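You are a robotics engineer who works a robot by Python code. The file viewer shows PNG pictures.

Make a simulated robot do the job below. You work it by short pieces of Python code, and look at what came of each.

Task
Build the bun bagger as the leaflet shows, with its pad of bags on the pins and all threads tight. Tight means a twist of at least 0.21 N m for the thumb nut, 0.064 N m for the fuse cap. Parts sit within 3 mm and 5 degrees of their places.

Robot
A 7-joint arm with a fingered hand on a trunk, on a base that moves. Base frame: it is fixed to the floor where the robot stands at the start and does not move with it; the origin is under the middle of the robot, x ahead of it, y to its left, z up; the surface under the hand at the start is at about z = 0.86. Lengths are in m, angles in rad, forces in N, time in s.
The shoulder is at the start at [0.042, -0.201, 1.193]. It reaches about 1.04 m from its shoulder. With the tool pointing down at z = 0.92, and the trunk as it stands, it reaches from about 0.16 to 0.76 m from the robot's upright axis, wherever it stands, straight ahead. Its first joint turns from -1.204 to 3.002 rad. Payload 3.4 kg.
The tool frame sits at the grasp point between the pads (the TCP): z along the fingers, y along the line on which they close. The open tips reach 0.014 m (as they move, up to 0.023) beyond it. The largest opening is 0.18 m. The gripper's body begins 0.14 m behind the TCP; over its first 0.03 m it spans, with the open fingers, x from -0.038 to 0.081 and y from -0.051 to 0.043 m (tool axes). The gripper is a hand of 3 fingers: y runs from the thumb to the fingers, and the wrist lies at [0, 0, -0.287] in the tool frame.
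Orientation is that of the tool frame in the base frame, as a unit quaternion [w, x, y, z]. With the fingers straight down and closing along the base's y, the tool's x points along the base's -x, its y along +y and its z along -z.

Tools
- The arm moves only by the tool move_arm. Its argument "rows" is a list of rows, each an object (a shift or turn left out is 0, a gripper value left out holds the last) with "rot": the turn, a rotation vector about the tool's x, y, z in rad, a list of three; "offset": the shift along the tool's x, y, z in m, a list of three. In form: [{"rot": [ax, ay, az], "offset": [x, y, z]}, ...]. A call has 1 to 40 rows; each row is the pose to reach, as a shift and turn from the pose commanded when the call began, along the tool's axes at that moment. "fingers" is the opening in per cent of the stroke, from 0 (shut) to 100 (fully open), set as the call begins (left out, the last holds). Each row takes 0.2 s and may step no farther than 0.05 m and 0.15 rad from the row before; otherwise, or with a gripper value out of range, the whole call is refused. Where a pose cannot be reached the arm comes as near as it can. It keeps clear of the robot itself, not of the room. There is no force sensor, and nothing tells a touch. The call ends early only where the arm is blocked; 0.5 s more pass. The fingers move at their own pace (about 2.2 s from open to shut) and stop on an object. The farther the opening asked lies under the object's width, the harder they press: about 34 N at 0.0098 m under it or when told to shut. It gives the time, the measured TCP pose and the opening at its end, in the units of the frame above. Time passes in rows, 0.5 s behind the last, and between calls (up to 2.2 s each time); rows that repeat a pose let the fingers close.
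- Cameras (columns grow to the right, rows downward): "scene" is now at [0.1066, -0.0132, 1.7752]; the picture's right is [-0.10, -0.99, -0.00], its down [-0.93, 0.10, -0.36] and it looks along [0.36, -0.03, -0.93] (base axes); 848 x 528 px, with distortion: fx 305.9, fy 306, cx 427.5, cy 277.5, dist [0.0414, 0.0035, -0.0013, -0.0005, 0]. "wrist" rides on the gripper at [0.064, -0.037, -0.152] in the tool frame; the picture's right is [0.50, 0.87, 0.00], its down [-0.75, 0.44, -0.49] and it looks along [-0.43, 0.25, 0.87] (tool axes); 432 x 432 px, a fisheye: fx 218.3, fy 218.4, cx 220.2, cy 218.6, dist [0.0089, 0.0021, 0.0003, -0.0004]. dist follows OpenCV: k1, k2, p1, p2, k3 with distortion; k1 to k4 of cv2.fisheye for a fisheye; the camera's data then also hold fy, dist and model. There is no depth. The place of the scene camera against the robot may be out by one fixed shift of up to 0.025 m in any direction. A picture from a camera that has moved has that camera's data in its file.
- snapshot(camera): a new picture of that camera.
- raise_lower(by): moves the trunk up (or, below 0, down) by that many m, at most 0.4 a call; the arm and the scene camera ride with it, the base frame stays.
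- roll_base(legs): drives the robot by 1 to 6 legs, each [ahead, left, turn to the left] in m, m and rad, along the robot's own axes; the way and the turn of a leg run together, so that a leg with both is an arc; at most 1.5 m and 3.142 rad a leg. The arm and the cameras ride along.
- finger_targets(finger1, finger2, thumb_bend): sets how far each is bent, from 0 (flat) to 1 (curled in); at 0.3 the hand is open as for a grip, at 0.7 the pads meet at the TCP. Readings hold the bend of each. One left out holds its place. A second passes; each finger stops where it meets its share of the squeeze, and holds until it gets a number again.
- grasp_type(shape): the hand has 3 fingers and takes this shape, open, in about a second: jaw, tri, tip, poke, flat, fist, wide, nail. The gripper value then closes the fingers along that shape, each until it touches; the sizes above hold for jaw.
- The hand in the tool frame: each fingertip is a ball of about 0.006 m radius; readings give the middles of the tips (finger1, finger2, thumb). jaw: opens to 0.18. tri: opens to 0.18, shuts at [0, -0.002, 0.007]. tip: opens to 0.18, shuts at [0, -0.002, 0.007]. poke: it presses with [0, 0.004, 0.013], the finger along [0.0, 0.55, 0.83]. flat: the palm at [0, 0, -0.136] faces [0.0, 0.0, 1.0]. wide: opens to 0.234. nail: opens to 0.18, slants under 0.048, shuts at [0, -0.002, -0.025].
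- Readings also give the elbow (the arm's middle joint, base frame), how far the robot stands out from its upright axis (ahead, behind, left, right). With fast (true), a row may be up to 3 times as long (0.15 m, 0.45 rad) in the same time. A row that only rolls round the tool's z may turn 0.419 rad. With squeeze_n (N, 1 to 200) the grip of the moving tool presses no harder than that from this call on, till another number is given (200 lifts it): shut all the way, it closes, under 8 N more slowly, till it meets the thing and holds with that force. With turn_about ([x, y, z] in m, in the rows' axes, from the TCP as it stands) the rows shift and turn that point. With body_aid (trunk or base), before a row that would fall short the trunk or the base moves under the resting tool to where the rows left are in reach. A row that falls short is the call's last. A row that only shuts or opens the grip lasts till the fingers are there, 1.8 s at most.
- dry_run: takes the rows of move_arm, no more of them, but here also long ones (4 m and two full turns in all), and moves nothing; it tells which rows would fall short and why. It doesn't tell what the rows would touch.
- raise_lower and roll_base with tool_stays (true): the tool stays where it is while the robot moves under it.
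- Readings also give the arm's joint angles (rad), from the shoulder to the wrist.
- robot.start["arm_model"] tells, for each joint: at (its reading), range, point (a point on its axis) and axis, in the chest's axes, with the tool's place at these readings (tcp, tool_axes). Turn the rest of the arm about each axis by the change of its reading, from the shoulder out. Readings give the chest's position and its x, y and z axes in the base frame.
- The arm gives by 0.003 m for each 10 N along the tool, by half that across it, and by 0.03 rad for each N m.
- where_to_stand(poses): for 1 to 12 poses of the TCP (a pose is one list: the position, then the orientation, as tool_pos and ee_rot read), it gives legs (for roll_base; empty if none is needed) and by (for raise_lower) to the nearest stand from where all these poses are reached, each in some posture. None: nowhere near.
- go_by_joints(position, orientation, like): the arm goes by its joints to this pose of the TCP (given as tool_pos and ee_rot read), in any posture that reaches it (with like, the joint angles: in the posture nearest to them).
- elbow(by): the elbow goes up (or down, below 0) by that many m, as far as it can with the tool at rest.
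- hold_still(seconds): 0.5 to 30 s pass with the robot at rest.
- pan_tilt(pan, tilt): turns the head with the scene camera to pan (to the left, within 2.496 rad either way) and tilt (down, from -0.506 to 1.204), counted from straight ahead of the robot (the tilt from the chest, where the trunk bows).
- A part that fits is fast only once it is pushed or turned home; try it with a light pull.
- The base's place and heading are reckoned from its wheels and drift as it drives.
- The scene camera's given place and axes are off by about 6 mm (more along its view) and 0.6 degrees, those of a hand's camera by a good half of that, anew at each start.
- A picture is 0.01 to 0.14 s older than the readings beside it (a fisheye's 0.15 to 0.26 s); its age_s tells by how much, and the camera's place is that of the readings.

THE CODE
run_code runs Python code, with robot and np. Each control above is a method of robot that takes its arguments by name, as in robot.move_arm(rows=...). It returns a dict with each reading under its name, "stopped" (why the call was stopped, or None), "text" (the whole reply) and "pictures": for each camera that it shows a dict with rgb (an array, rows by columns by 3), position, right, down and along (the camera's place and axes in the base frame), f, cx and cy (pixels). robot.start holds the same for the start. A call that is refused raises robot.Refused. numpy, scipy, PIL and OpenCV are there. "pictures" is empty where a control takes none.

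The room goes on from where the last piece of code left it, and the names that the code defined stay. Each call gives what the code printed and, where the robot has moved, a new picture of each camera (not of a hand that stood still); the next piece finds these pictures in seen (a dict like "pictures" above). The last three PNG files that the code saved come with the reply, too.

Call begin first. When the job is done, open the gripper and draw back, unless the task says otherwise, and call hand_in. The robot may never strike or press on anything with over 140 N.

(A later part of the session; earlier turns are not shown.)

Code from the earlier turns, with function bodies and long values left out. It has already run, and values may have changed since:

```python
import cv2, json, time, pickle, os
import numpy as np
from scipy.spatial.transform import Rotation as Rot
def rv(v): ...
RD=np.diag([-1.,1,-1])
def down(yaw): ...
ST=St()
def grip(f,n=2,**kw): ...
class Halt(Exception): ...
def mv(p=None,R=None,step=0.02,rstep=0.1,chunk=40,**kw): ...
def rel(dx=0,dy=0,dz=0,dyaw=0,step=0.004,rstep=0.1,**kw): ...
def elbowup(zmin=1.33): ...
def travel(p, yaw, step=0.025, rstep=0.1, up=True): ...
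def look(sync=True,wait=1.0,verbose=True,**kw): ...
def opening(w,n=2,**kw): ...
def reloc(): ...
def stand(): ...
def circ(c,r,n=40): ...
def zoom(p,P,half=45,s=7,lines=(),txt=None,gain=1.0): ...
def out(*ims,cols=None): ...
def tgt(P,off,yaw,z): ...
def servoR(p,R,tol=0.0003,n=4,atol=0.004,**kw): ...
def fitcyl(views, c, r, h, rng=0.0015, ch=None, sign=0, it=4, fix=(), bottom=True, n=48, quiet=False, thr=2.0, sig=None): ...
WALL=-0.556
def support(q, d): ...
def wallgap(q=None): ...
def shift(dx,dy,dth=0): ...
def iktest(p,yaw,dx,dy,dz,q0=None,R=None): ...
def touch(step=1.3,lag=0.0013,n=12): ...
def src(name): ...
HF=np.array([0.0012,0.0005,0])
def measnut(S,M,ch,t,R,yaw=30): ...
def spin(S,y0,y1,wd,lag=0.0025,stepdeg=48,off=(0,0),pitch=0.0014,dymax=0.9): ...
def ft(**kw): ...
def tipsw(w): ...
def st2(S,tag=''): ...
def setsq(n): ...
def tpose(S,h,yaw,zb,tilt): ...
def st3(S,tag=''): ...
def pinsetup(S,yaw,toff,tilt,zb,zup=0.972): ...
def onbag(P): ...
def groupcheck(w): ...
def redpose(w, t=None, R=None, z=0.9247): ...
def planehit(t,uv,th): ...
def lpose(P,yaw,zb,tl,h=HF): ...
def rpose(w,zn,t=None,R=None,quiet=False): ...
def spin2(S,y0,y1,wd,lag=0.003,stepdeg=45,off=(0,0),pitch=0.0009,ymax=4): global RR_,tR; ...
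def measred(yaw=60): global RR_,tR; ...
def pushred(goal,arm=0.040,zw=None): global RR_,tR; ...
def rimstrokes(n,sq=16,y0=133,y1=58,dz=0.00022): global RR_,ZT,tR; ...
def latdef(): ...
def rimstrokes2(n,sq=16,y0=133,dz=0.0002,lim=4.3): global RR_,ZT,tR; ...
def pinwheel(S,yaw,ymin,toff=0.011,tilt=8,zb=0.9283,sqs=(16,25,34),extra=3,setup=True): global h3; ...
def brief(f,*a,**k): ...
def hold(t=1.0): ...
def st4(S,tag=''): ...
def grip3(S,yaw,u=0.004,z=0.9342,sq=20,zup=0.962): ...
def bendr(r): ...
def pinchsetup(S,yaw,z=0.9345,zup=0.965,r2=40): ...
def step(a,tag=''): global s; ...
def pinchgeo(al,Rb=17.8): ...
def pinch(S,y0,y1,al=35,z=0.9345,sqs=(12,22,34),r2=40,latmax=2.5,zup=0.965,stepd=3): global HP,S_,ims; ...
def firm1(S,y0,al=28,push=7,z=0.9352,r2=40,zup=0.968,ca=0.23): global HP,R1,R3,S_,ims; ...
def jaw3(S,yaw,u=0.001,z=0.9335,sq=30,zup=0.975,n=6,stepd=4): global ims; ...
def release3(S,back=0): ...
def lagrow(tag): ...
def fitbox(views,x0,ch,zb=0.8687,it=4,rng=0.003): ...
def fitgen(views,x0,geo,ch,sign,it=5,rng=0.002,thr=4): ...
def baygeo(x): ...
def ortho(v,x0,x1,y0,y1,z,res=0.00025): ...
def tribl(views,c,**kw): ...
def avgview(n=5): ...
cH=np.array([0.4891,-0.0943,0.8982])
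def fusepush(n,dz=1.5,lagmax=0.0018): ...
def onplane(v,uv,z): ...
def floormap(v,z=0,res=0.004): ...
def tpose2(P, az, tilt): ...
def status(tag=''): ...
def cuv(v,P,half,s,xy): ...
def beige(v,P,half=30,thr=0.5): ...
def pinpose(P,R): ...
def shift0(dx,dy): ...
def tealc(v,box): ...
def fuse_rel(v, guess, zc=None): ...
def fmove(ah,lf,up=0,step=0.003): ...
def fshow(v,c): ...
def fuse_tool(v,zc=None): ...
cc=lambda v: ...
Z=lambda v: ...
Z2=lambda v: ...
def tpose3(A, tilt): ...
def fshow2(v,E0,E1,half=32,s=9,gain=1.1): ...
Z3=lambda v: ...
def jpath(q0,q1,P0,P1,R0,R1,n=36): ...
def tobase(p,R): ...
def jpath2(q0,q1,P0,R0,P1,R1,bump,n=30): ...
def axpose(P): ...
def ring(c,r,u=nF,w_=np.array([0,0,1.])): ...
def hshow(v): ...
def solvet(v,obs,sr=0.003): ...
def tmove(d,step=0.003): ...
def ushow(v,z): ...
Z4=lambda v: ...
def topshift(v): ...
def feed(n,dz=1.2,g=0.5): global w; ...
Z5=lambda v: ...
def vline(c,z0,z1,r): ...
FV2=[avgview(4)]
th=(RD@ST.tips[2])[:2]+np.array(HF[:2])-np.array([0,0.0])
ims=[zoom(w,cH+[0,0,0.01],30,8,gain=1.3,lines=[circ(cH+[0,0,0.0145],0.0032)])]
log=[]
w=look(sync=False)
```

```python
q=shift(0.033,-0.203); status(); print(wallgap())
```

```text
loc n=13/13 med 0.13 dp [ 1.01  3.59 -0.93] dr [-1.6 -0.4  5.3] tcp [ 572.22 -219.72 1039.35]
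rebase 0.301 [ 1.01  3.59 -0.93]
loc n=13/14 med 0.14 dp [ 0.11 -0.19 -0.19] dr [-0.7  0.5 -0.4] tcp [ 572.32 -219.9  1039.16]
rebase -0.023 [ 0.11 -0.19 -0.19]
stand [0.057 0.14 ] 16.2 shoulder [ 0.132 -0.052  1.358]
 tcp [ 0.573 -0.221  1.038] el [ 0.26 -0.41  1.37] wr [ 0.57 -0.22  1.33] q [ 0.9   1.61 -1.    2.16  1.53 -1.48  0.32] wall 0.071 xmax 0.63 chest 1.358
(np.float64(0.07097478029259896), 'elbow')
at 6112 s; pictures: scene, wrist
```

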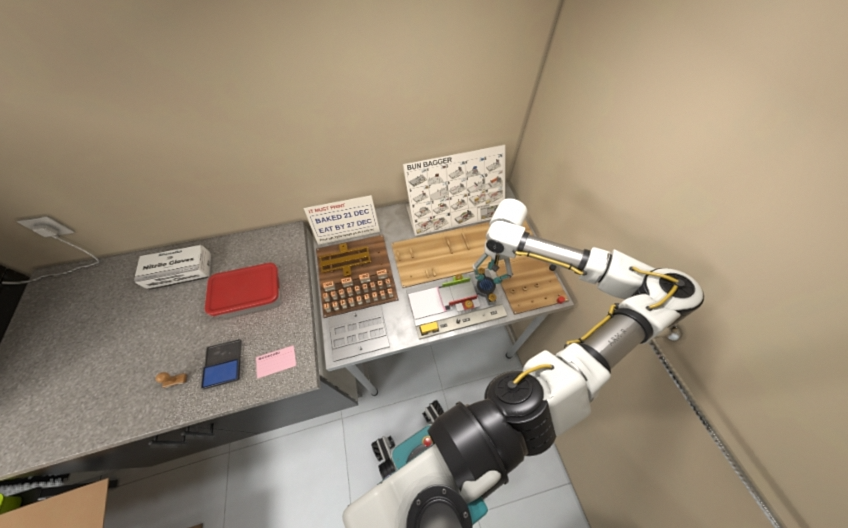

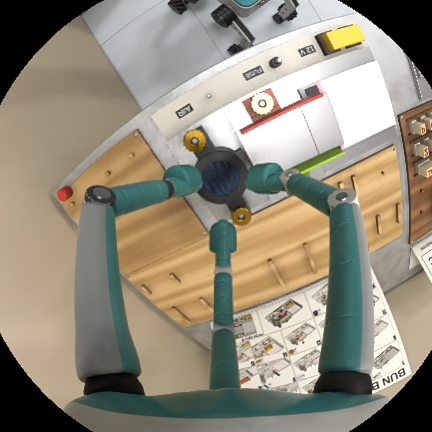

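```python
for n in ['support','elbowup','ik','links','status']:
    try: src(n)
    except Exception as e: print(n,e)
CAP=np.array([0.4728,-0.4982,0.8914])
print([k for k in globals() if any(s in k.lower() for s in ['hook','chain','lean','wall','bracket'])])
for yaw in [-30,-60,-90,0]:
  for tl in [0,8,12,16]:
    p,R=lpose(CAP,yaw,0.884,np.radians(tl)); q,e,el,g=iktest(p,yaw,0,0,0,R=R); print(yaw,tl,q.round(2),np.round(e,4),el.round(3),g)
```

```text
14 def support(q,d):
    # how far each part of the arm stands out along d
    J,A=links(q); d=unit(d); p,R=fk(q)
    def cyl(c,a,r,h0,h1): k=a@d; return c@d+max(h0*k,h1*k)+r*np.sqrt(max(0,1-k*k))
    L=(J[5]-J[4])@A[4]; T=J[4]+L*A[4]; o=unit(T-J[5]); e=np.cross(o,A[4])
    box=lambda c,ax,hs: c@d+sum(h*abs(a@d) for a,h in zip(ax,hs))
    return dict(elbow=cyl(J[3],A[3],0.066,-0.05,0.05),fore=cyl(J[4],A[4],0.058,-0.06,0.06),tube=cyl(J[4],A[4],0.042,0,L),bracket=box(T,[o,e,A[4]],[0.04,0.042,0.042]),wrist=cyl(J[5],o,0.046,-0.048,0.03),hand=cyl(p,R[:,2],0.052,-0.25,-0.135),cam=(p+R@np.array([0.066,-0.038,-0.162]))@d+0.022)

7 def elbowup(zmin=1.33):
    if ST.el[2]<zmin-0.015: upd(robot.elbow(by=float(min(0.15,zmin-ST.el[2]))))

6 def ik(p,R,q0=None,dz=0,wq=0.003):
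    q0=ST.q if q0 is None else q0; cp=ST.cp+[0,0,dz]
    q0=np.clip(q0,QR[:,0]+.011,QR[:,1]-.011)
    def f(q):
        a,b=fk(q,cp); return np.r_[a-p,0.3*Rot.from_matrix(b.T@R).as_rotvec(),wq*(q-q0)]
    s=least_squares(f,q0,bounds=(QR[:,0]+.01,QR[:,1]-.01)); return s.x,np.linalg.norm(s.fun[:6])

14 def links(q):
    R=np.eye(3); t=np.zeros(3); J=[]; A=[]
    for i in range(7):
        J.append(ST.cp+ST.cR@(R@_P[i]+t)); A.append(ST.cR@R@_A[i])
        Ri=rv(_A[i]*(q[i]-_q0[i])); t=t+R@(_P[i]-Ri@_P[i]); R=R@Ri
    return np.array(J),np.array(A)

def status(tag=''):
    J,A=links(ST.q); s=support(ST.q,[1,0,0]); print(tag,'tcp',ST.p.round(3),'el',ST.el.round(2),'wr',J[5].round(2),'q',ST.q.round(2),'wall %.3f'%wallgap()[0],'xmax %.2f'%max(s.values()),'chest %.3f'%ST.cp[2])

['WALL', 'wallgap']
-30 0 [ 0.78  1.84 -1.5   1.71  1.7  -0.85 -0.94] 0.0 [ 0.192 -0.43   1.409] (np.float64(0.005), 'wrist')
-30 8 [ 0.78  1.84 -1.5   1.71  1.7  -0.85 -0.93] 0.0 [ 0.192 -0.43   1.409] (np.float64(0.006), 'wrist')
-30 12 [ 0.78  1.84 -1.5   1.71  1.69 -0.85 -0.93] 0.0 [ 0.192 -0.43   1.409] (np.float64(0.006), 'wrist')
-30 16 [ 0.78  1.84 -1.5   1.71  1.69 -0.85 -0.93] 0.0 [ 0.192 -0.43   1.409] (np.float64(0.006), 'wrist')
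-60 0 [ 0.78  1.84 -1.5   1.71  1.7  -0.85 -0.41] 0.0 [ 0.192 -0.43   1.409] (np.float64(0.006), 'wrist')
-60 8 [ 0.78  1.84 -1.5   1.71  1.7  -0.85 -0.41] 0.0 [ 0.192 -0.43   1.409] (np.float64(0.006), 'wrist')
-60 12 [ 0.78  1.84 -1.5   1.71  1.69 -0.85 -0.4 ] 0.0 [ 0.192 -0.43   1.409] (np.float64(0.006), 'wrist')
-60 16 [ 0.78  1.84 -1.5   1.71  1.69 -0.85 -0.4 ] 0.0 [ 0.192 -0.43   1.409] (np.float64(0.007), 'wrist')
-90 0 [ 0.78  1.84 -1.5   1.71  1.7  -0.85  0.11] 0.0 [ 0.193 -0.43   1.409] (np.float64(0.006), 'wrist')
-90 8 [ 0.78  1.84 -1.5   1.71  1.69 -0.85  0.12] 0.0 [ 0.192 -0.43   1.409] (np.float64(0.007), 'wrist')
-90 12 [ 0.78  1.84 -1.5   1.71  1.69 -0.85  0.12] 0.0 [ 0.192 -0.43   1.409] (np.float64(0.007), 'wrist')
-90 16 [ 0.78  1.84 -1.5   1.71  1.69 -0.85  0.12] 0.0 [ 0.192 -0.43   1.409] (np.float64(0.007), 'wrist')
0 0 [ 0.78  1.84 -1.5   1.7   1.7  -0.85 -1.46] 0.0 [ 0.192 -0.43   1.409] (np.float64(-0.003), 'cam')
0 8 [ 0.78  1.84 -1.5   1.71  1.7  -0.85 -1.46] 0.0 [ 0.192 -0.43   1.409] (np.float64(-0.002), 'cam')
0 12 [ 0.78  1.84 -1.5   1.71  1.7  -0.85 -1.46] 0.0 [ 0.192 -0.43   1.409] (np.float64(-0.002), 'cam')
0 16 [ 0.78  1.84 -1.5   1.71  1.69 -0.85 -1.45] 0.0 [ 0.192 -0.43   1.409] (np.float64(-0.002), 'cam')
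at 6112 s; pictures: none, as the robot has not moved
```

```python
KN=np.array([0.615,-0.535,0.889])
for P,tls in [(CAP,[6,9,12,16]),(KN,[16,20,24,28])]:
 for yaw in [-30,-60,-90]:
  for tl in tls:
    p,R=lpose(P,yaw,0.884,tl); q,e,el,g=iktest(p,yaw,0,0,0,R=R); s=support(q,[0,-1,0]); print(yaw,tl,q.round(2),np.round(e,4),el.round(3),{k:int((-WALL-v)*1000) for k,v in s.items()})
print(WALL)
```

```text
-30 6 [ 0.74  1.85 -1.5   1.8   1.5  -0.84 -0.73] 0.0 [ 0.192 -0.43   1.414] {'elbow': 51, 'fore': 46, 'tube': 71, 'bracket': 95, 'wrist': 28, 'hand': 21, 'cam': 53}
-30 9 [ 0.72  1.85 -1.5   1.84  1.39 -0.84 -0.63] 0.0 [ 0.193 -0.43   1.414] {'elbow': 51, 'fore': 49, 'tube': 76, 'bracket': 103, 'wrist': 41, 'hand': 28, 'cam': 62}
-30 12 [ 0.71  1.85 -1.5   1.87  1.29 -0.86 -0.54] 0.0 [ 0.194 -0.429  1.414] {'elbow': 51, 'fore': 51, 'tube': 80, 'bracket': 112, 'wrist': 54, 'hand': 36, 'cam': 71}
-30 16 [ 0.7   1.84 -1.51  1.91  1.17 -0.9  -0.42] 0.0 [ 0.197 -0.429  1.412] {'elbow': 51, 'fore': 54, 'tube': 86, 'bracket': 124, 'wrist': 72, 'hand': 47, 'cam': 82}
-60 6 [ 0.74  1.85 -1.49  1.8   1.49 -0.84 -0.21] 0.0 [ 0.192 -0.43   1.414] {'elbow': 51, 'fore': 46, 'tube': 72, 'bracket': 95, 'wrist': 28, 'hand': 21, 'cam': 92}
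-60 9 [ 0.72  1.85 -1.5   1.84  1.39 -0.84 -0.11] 0.0 [ 0.193 -0.43   1.414] {'elbow': 51, 'fore': 49, 'tube': 76, 'bracket': 104, 'wrist': 41, 'hand': 29, 'cam': 100}
-60 12 [ 0.71  1.84 -1.5   1.87  1.29 -0.86 -0.01] 0.0 [ 0.194 -0.429  1.414] {'elbow': 51, 'fore': 51, 'tube': 80, 'bracket': 113, 'wrist': 54, 'hand': 37, 'cam': 109}
-60 16 [ 0.7   1.84 -1.51  1.91  1.17 -0.9   0.1 ] 0.0 [ 0.197 -0.429  1.411] {'elbow': 51, 'fore': 55, 'tube': 86, 'bracket': 125, 'wrist': 73, 'hand': 47, 'cam': 119}
-90 6 [ 0.74  1.85 -1.49  1.8   1.49 -0.84  0.32] 0.0 [ 0.192 -0.43   1.413] {'elbow': 51, 'fore': 46, 'tube': 72, 'bracket': 95, 'wrist': 29, 'hand': 22, 'cam': 120}
-90 9 [ 0.72  1.85 -1.5   1.84  1.39 -0.85  0.42] 0.0 [ 0.193 -0.429  1.414] {'elbow': 51, 'fore': 49, 'tube': 76, 'bracket': 104, 'wrist': 41, 'hand': 29, 'cam': 128}
-90 12 [ 0.71  1.84 -1.5   1.87  1.29 -0.86  0.51] 0.0 [ 0.195 -0.429  1.413] {'elbow': 51, 'fore': 51, 'tube': 81, 'bracket': 113, 'wrist': 55, 'hand': 37, 'cam': 136}
-90 16 [ 0.7   1.83 -1.51  1.91  1.17 -0.9   0.63] 0.0 [ 0.198 -0.429  1.411] {'elbow': 51, 'fore': 55, 'tube': 86, 'bracket': 125, 'wrist': 73, 'hand': 48, 'cam': 146}
-30 16 [ 0.69  1.5  -1.19  1.39  1.3  -1.13 -0.76] 0.0 [ 0.282 -0.406  1.32 ] {'elbow': 78, 'fore': 67, 'tube': 90, 'bracket': 105, 'wrist': 40, 'hand': 10, 'cam': 45}
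-30 20 [ 0.68  1.5  -1.21  1.43  1.21 -1.14 -0.67] 0.0 [ 0.283 -0.406  1.319] {'elbow': 78, 'fore': 70, 'tube': 96, 'bracket': 118, 'wrist': 57, 'hand': 20, 'cam': 57}
-30 24 [ 0.67  1.49 -1.22  1.47  1.11 -1.17 -0.59] 0.0 [ 0.284 -0.405  1.315] {'elbow': 79, 'fore': 74, 'tube': 102, 'bracket': 131, 'wrist': 75, 'hand': 31, 'cam': 67}
-30 28 [ 0.66  1.48 -1.23  1.49  1.03 -1.2  -0.51] 0.0 [ 0.286 -0.403  1.31 ] {'elbow': 81, 'fore': 78, 'tube': 109, 'bracket': 143, 'wrist': 92, 'hand': 41, 'cam': 78}
-60 16 [ 0.69  1.5  -1.19  1.39  1.3  -1.13 -0.23] 0.0 [ 0.283 -0.406  1.32 ] {'elbow': 78, 'fore': 67, 'tube': 91, 'bracket': 106, 'wrist': 40, 'hand': 10, 'cam': 83}
-60 20 [ 0.68  1.5  -1.21  1.43  1.21 -1.14 -0.15] 0.0 [ 0.283 -0.406  1.318] {'elbow': 78, 'fore': 70, 'tube': 97, 'bracket': 119, 'wrist': 58, 'hand': 21, 'cam': 93}
-60 24 [ 0.67  1.49 -1.22  1.47  1.11 -1.17 -0.06] 0.0 [ 0.284 -0.405  1.315] {'elbow': 79, 'fore': 74, 'tube': 103, 'bracket': 131, 'wrist': 75, 'hand': 31, 'cam': 103}
-60 28 [ 0.66  1.47 -1.23  1.49  1.03 -1.2   0.01] 0.0 [ 0.286 -0.403  1.31 ] {'elbow': 81, 'fore': 79, 'tube': 109, 'bracket': 144, 'wrist': 93, 'hand': 42, 'cam': 112}
-90 16 [ 0.69  1.5  -1.19  1.38  1.3  -1.13  0.29] 0.0 [ 0.283 -0.406  1.32 ] {'elbow': 79, 'fore': 67, 'tube': 91, 'bracket': 106, 'wrist': 41, 'hand': 11, 'cam': 110}
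-90 20 [ 0.68  1.5  -1.21  1.43  1.21 -1.14  0.38] 0.0 [ 0.283 -0.406  1.318] {'elbow': 79, 'fore': 71, 'tube': 97, 'bracket': 119, 'wrist': 58, 'hand': 21, 'cam': 119}
-90 24 [ 0.67  1.49 -1.22  1.46  1.11 -1.17  0.46] 0.0 [ 0.284 -0.405  1.314] {'elbow': 79, 'fore': 74, 'tube': 103, 'bracket': 131, 'wrist': 76, 'hand': 32, 'cam': 129}
-90 28 [ 0.66  1.47 -1.23  1.49  1.03 -1.2   0.53] 0.0 [ 0.287 -0.403  1.31 ] {'elbow': 81, 'fore': 79, 'tube': 109, 'bracket': 144, 'wrist': 93, 'hand': 42, 'cam': 137}
-0.556
at 6112 s; pictures: none, as the robot has not moved
```

```python
def safe(p,R,step=0.02,gmin=0.02,seg=0.05):
    p=np.array(p,float); p0=ST.cp_.copy(); R0=ST.cR_.copy(); a=Rot.from_matrix(R@R0.T).as_rotvec()
    n=max(1,int(np.ceil(max(np.linalg.norm(p-p0)/seg,np.linalg.norm(a)/0.2))))
    for k in range(1,n+1):
        mv(p0+(p-p0)*k/n,rv(a*k/n)@R0,step=step); g=wallgap()
        if g[0]<gmin: status(); raise Halt('wall gap %s'%str(g))
        if g[1] in('elbow','fore') and g[0]<0.045 and ST.el[2]<1.36: elbowup(1.40)
    return wallgap()
opening(0.036,n=1)
print(safe(*lpose([0.52,-0.33],-60,1.0,8))); status()
print(safe(*lpose([0.50,-0.43],-60,0.96,10))); status()
CV=[avgview(3)]; print(CV[-1]['nl'],CV[-1]['dp']*1000)
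out(zoom(CV[0],CAP,50,8,lines=[circ(CAP,0.0105),circ(CAP-[0,0,0.0227],0.0105)])); time.sleep(1)
```

```text
(np.float64(0.05269474026298959), 'elbow')
 tcp [ 0.52  -0.329  1.006] el [ 0.2  -0.42  1.42] wr [ 0.52 -0.29  1.29] q [ 0.79  1.83 -1.14  2.2   1.41 -1.29  0.22] wall 0.053 xmax 0.58 chest 1.358
(np.float64(0.05136064484367808), 'elbow')
 tcp [ 0.499 -0.428  0.968] el [ 0.18 -0.42  1.43] wr [ 0.49 -0.38  1.25] q [ 0.75  1.91 -1.3   2.06  1.38 -1.08  0.04] wall 0.051 xmax 0.56 chest 1.356
7 [-1.8805 -0.1499  1.3659]
at 6120 s; pictures: scene, wrist, o285.png
```

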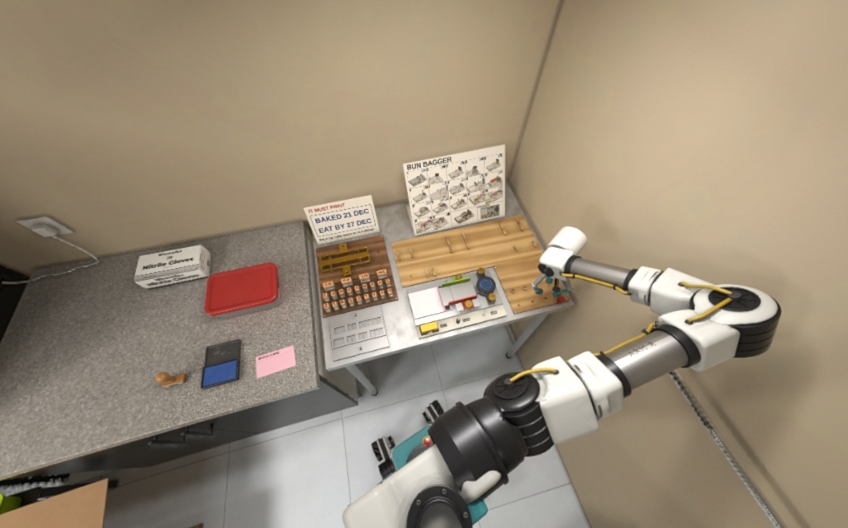

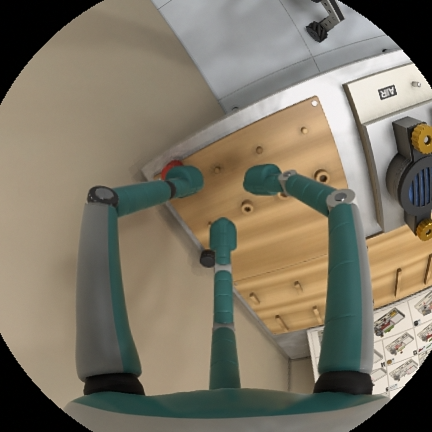

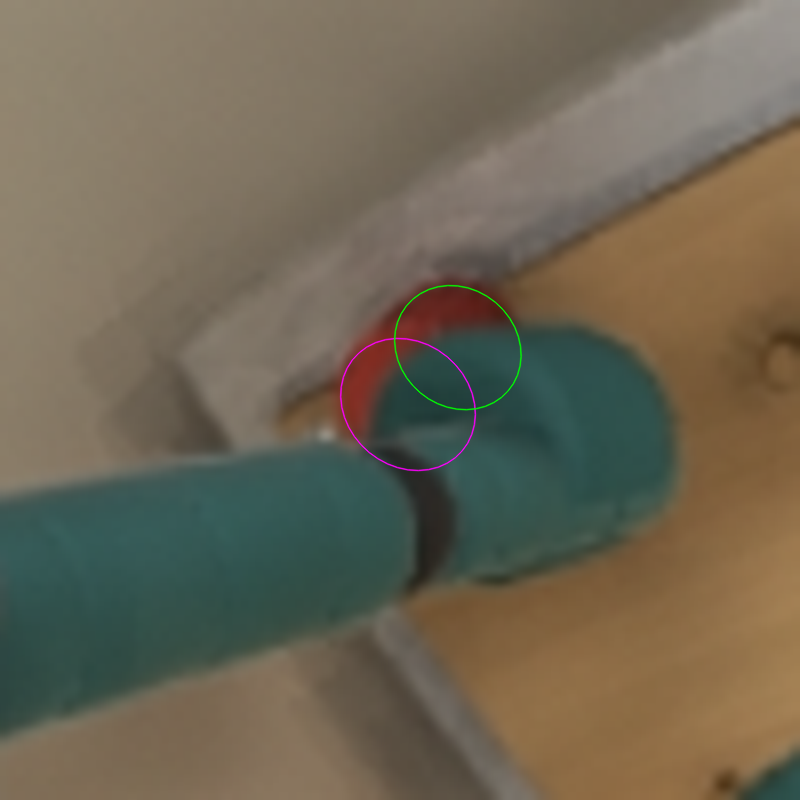

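```python
CV=[]
for P,yw,zb in [((0.50,-0.485),-60,0.95),((0.4728,-0.4982),-60,0.935),((0.4728,-0.4982),-100,0.92)]:
    g=safe(*lpose(P,yw,zb,10),step=0.012); v=avgview(3); CV.append(v); print(g,v['nl'],v['dp']*1000,v['tp']*1000,ST.cp_*1000)
out(*[zoom(v,CAP,40,8,gain=1.5,lines=[circ(CAP,0.0105),circ(CAP-[0,0,0.0227],0.0105)]) for v in CV],cols=3); time.sleep(1)
```

```text
(np.float64(0.04624337542566903), 'hand') 3 [-1.9986 -2.4611  1.0142] [ 498.5559 -484.2146  957.1685] [ 498.967  -483.0072  956.7566]
(np.float64(0.03149950980579441), 'hand') 3 [-0.8359 -1.5764 -0.0705] [ 470.5235 -497.3098  942.2972] [ 471.767  -496.2072  941.7566]
(np.float64(0.03168383523137208), 'hand') 5 [-1.9118 -1.37   -0.3175] [ 470.7252 -497.0374  926.4154] [ 472.516  -495.7351  926.6734]
at 6129 s; pictures: scene, wrist, o286.png
```

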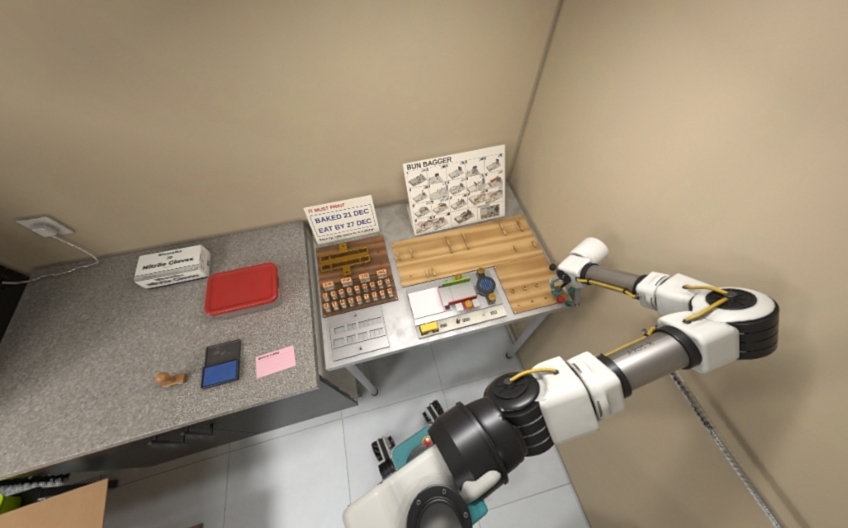

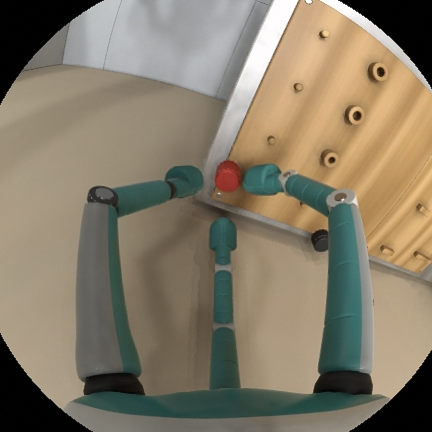

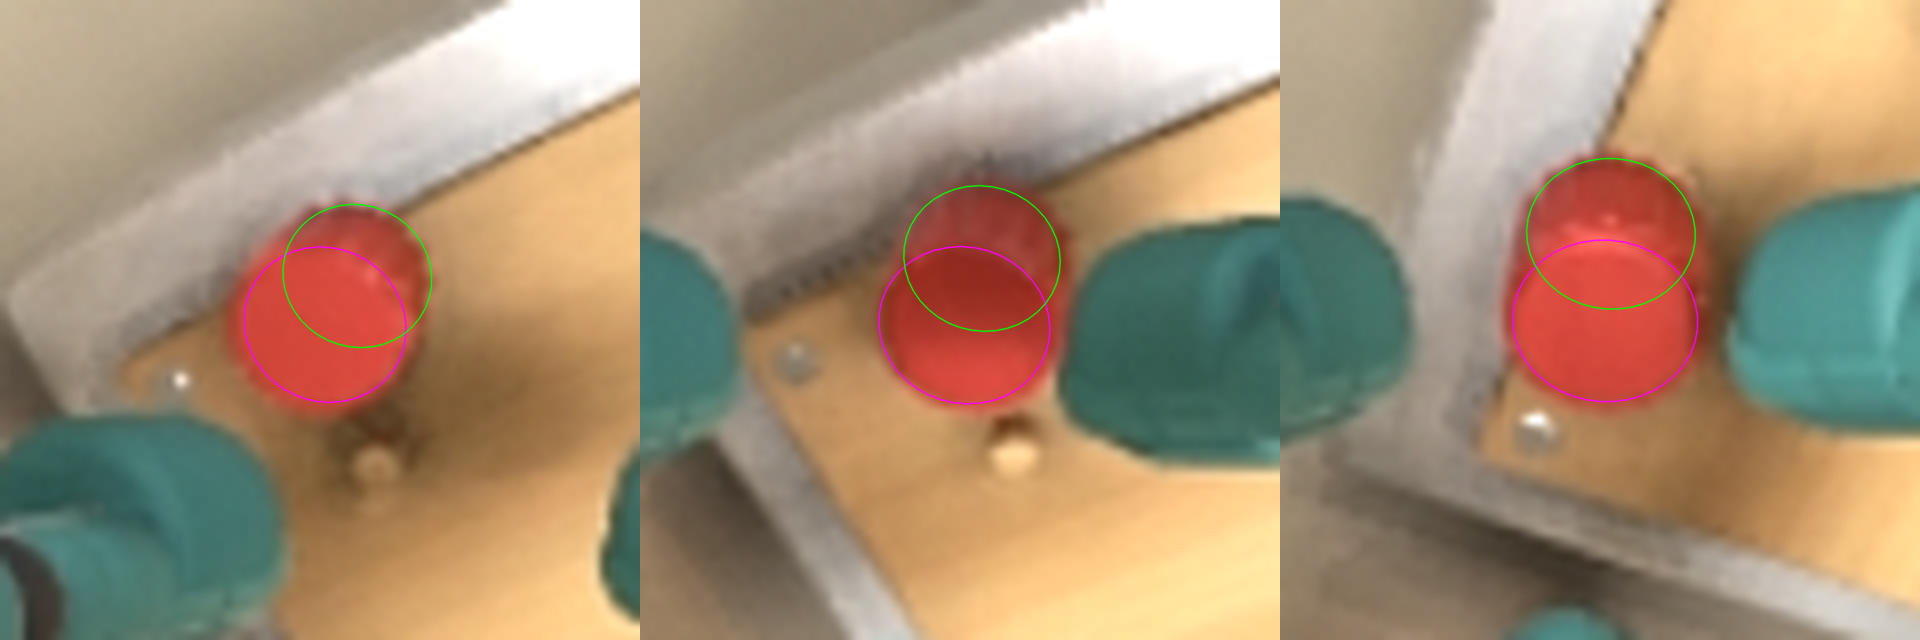

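```python
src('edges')
for vs in [CV,[CV[0]],[CV[1]],[CV[2]]]:
    c,r,h=fitcyl(vs,CAP,0.0115,0.0227,rng=0.003,ch=[1,-1,0] if False else None,fix=() if len(vs)>1 else ('z','h'))
```

```text
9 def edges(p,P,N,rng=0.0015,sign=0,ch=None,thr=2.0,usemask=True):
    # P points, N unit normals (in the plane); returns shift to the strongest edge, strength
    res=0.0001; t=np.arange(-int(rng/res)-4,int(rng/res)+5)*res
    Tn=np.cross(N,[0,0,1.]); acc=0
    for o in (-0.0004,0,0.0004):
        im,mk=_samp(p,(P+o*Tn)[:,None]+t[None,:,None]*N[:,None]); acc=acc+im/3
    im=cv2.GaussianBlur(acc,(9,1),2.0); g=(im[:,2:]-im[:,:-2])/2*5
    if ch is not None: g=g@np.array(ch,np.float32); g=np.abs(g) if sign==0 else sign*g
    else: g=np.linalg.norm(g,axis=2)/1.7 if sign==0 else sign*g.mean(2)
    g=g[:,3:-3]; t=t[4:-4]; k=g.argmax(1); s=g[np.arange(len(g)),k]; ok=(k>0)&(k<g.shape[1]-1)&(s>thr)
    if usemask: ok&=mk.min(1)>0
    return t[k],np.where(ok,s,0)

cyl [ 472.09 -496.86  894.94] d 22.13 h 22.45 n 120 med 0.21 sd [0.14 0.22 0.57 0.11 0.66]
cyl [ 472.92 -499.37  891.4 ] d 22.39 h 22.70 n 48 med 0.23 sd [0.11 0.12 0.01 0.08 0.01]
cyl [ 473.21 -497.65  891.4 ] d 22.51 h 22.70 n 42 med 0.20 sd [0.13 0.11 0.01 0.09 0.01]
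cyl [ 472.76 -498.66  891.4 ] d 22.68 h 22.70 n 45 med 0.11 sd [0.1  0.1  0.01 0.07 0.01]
at 6129 s; pictures: none, as the robot has not moved
```

```python
CAP=np.array([0.4728,-0.4984,0.8914])
opening(0.038,n=1)
safe(*lpose(CAP,-60,0.915,10),step=0.01)
def capoff(v,c0,zb):
    c,r,h=fitcyl(v,c0,0.0112,c0[2]-0.8687,rng=0.003,fix=('z','h','r'))
    mid=v['tp']+ (v['tR']@RD.T)@np.array([HF[0],HF[1],-0.007]); e=(c-mid); print('mid',(mid*1000).round(1),'cap-mid',(e*1000).round(1)); return c,e
v=avgview(2); c,e=capoff(v,CAP,0)
rel(dx=e[0]*1000,dy=e[1]*1000,dz=-14,step=0.004); v2=avgview(2); c,e=capoff(v2,CAP,0); print(wallgap(),v2['nl'])
out(*[zoom(x,CAP,45,8,gain=1.5,lines=[circ(c,0.0112)]) for x in(v,v2)],cols=2); time.sleep(1)
```

```text
cyl [ 473.76 -497.81  891.4 ] d 22.40 h 22.70 n 46 med 0.22 sd [0.12 0.11 0.01 0.01 0.01]
mid [ 472.8 -499.4  914.7] cap-mid [  1.    1.6 -23.3]
cyl [ 473.61 -497.94  891.4 ] d 22.40 h 22.70 n 47 med 0.30 sd [0.1  0.11 0.01 0.01 0.01]
mid [ 473.3 -497.7  900.4] cap-mid [ 0.3 -0.3 -9. ]
(np.float64(0.033638039949124066), 'hand') 4
at 6136 s; pictures: scene, wrist, o287.png
```

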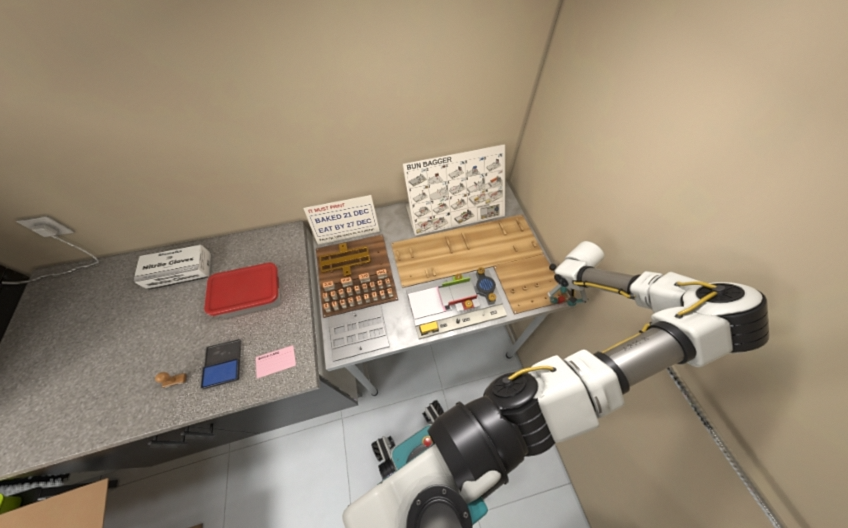

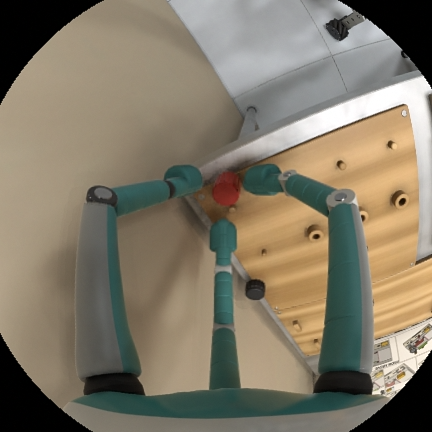

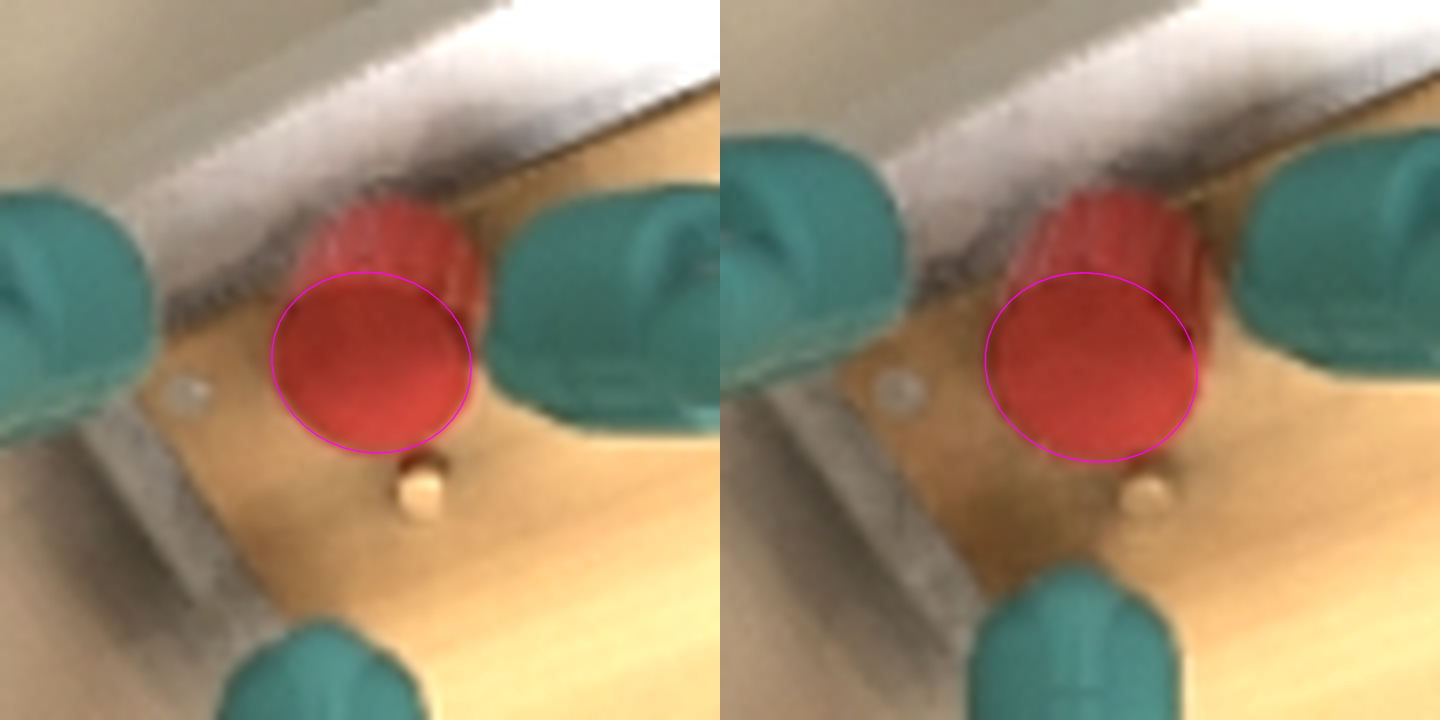

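```python
rel(dx=0.0,dy=0.0,dz=-16.5,step=0.004); v=avgview(2); c,e=capoff(v,CAP,0)
if np.linalg.norm(e[:2])>0.0008 and np.linalg.norm(e[:2])<0.004: rel(dx=e[0]*800,dy=e[1]*800)
opening(0.030,n=1,squeeze_n=5); hold(0.5)
grip(0,n=1,squeeze_n=5); hold(1.5); print(ST.w,(ST.tips*1000).round(1).tolist())
v2=avgview(2); c,e=capoff(v2,CAP,0)
out(*[zoom(x,CAP,45,8,gain=1.5,lines=[circ(c,0.0112)]) for x in(v,v2)],cols=2); time.sleep(1)
```

```text
cyl [ 473.85 -498.43  891.4 ] d 22.40 h 22.70 n 45 med 0.26 sd [0.1  0.1  0.01 0.01 0.01]
mid [ 472.8 -497.6  885.6] cap-mid [ 1.1 -0.8  5.8]
0.0216 [[13.3, 8.1, 6.8], [-13.4, 7.7, 6.5], [0.4, -16.1, 7.6]]
cyl [ 473.66 -497.34  891.4 ] d 22.40 h 22.70 n 27 med 0.15 sd [0.12 0.12 0.01 0.01 0.01]
mid [ 474.  -497.7  884.8] cap-mid [-0.3  0.4  6.6]
at 6143 s; pictures: scene, wrist, o288.png
```

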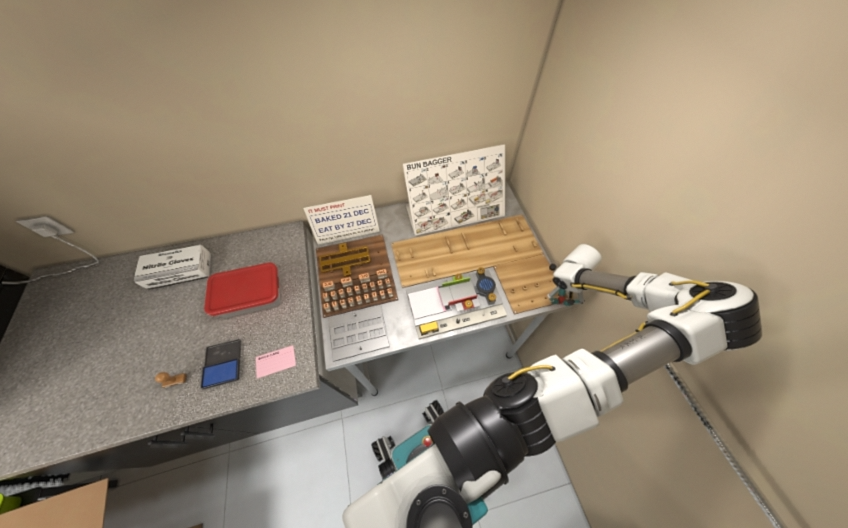

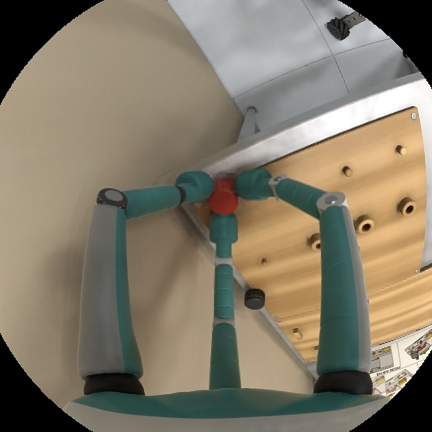

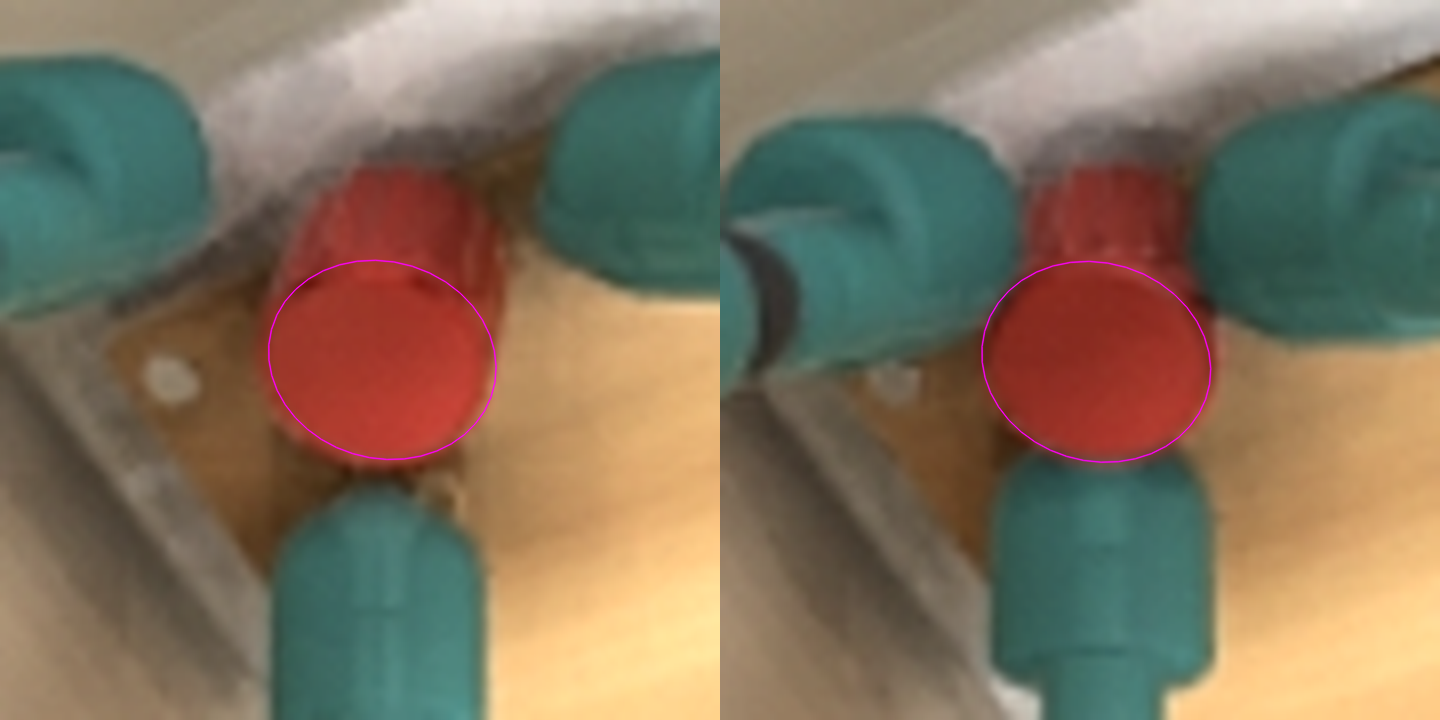

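```python
grip(0,n=1,squeeze_n=8); hold(0.5)
rel(dz=5,dx=2,step=0.002); v=avgview(2); print(ST.w)
assert ST.w>0.017
rel(dz=16,dx=6,dy=4,step=0.004); v2=avgview(2); print(ST.w,(ST.tips*1000).round(1).tolist())
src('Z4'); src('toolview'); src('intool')
out(Z4(v),Z4(v2),cols=2); time.sleep(1)
```

```text
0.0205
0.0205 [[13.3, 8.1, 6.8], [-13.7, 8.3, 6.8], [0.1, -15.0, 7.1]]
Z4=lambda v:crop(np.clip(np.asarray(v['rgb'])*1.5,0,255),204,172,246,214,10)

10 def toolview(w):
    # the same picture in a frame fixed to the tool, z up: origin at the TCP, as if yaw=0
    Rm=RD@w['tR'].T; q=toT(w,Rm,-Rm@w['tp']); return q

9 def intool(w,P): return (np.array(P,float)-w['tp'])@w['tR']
at 6148 s; pictures: scene, wrist, o289.png
```

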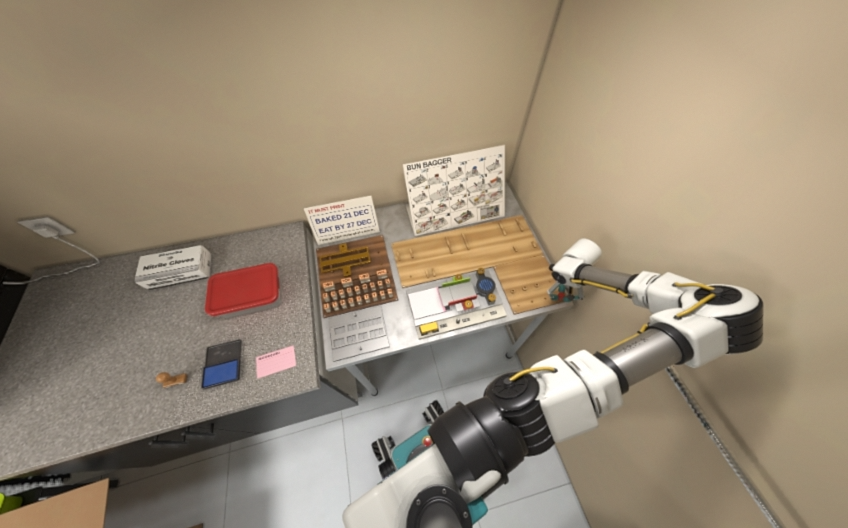

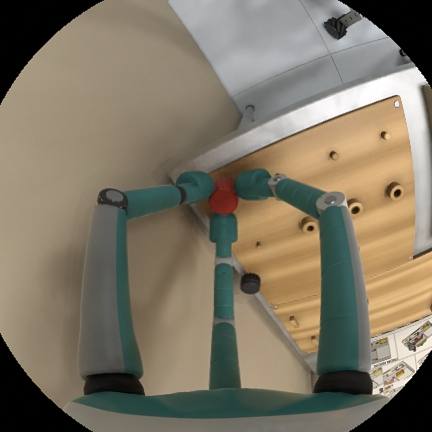

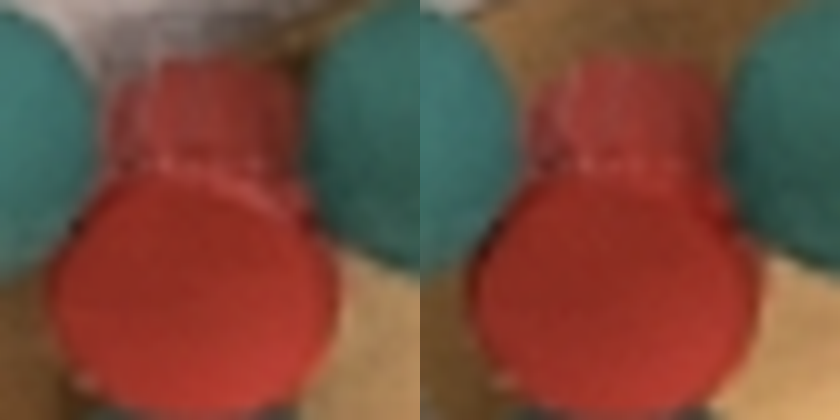

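```python
print(safe(*lpose([0.51,-0.47],-60,0.925,10),step=0.01))
print(safe(*lpose([0.612,-0.415],-60,0.925,7),step=0.012)); print(ST.w)
print(safe(*lpose([0.612,-0.415],-60,0.897,7),step=0.008))
w=look(); a=Z4(w)
w,L=touch(step=1.5,lag=0.0015,n=12)
out(a,Z4(w),cols=2); time.sleep(1)
```

```text
(np.float64(0.05059905536362275), 'elbow')
(np.float64(0.06651839056305237), 'elbow')
0.0215
(np.float64(0.06943021133998056), 'elbow')
vis [ 608.83 -414.56  904.69] yaw -60.13 tilt [   6.9 -117.7] n 6 | vis-cmd [-2.14 -1.2   0.84] vis-cam [-2.3 -1.2  1.9] w 0.0216
(z,lag,tipz,n) [(902.7, -0.5, 6.5, 5), (901.4, -0.2, 6.5, 4), (899.5, -0.7, 6.5, 6), (898.2, -0.4, 6.5, 4), (896.6, -0.6, 6.5, 5), (895.2, -0.5, 6.7, 4), (893.5, -0.7, 6.7, 6), (892.6, -0.1, 6.6, 5), (891.7, 0.5, 7.0, 5), (891.3, 1.6, 6.4, 6)]
at 6168 s; pictures: scene, wrist, o290.png
```

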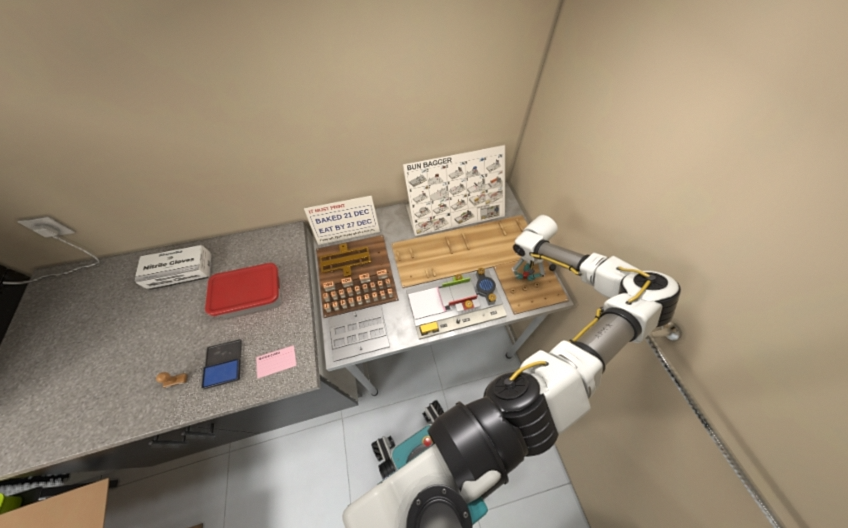

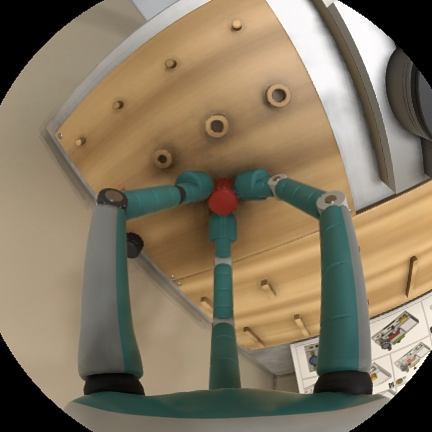

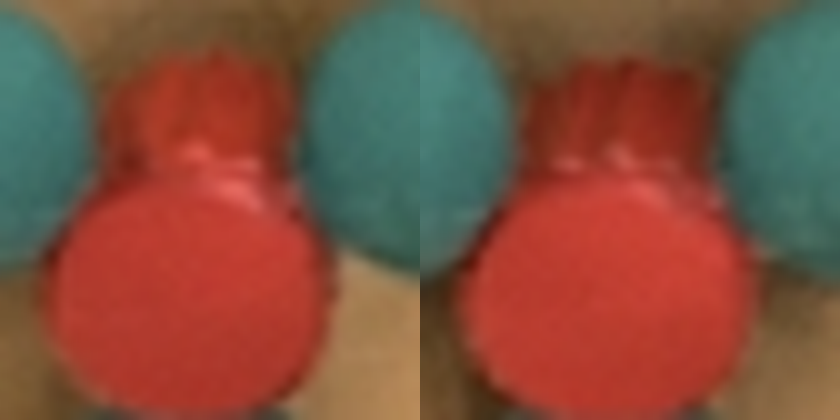

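```python
rel(dz=1.0); opening(0.028,n=2); opening(0.040,n=2)
v=avgview(2); C2=np.array([0.610,-0.4155,0.8914]); c,e=capoff(v,C2,0); C2[:2]=c[:2]
rel(dz=30,step=0.006); mv([C2[0],C2[1],0.925],-60); ST.yaw=-60
CV2=[avgview(3)]
for yw in [-150,30]:
    travel([C2[0],C2[1],0.925],yw); CV2.append(avgview(3)); print(wallgap(),CV2[-1]['nl'])
c,r,h=fitcyl(CV2,C2,0.0112,0.0235,rng=0.003)
out(*[zoom(x,C2,30,10,gain=1.3,lines=[circ(c,r),circ(c-[0,0,h],r)]) for x in CV2],cols=3); time.sleep(1)
```

```text
cyl [ 608.78 -415.34  891.4 ] d 22.40 h 22.70 n 48 med 0.36 sd [0.1  0.1  0.01 0.01 0.01]
mid [ 609.2 -414.9  883. ] cap-mid [-0.4 -0.4  8.4]
(np.float64(0.06690482232568107), 'fore') 8
(np.float64(0.055639957527512274), 'cam') 12
cyl [ 608.25 -414.86  892.12] d 21.24 h 26.78 n 136 med 0.35 sd [0.07 0.07 0.42 0.11 0.91]
at 6190 s; pictures: scene, wrist, o291.png
```

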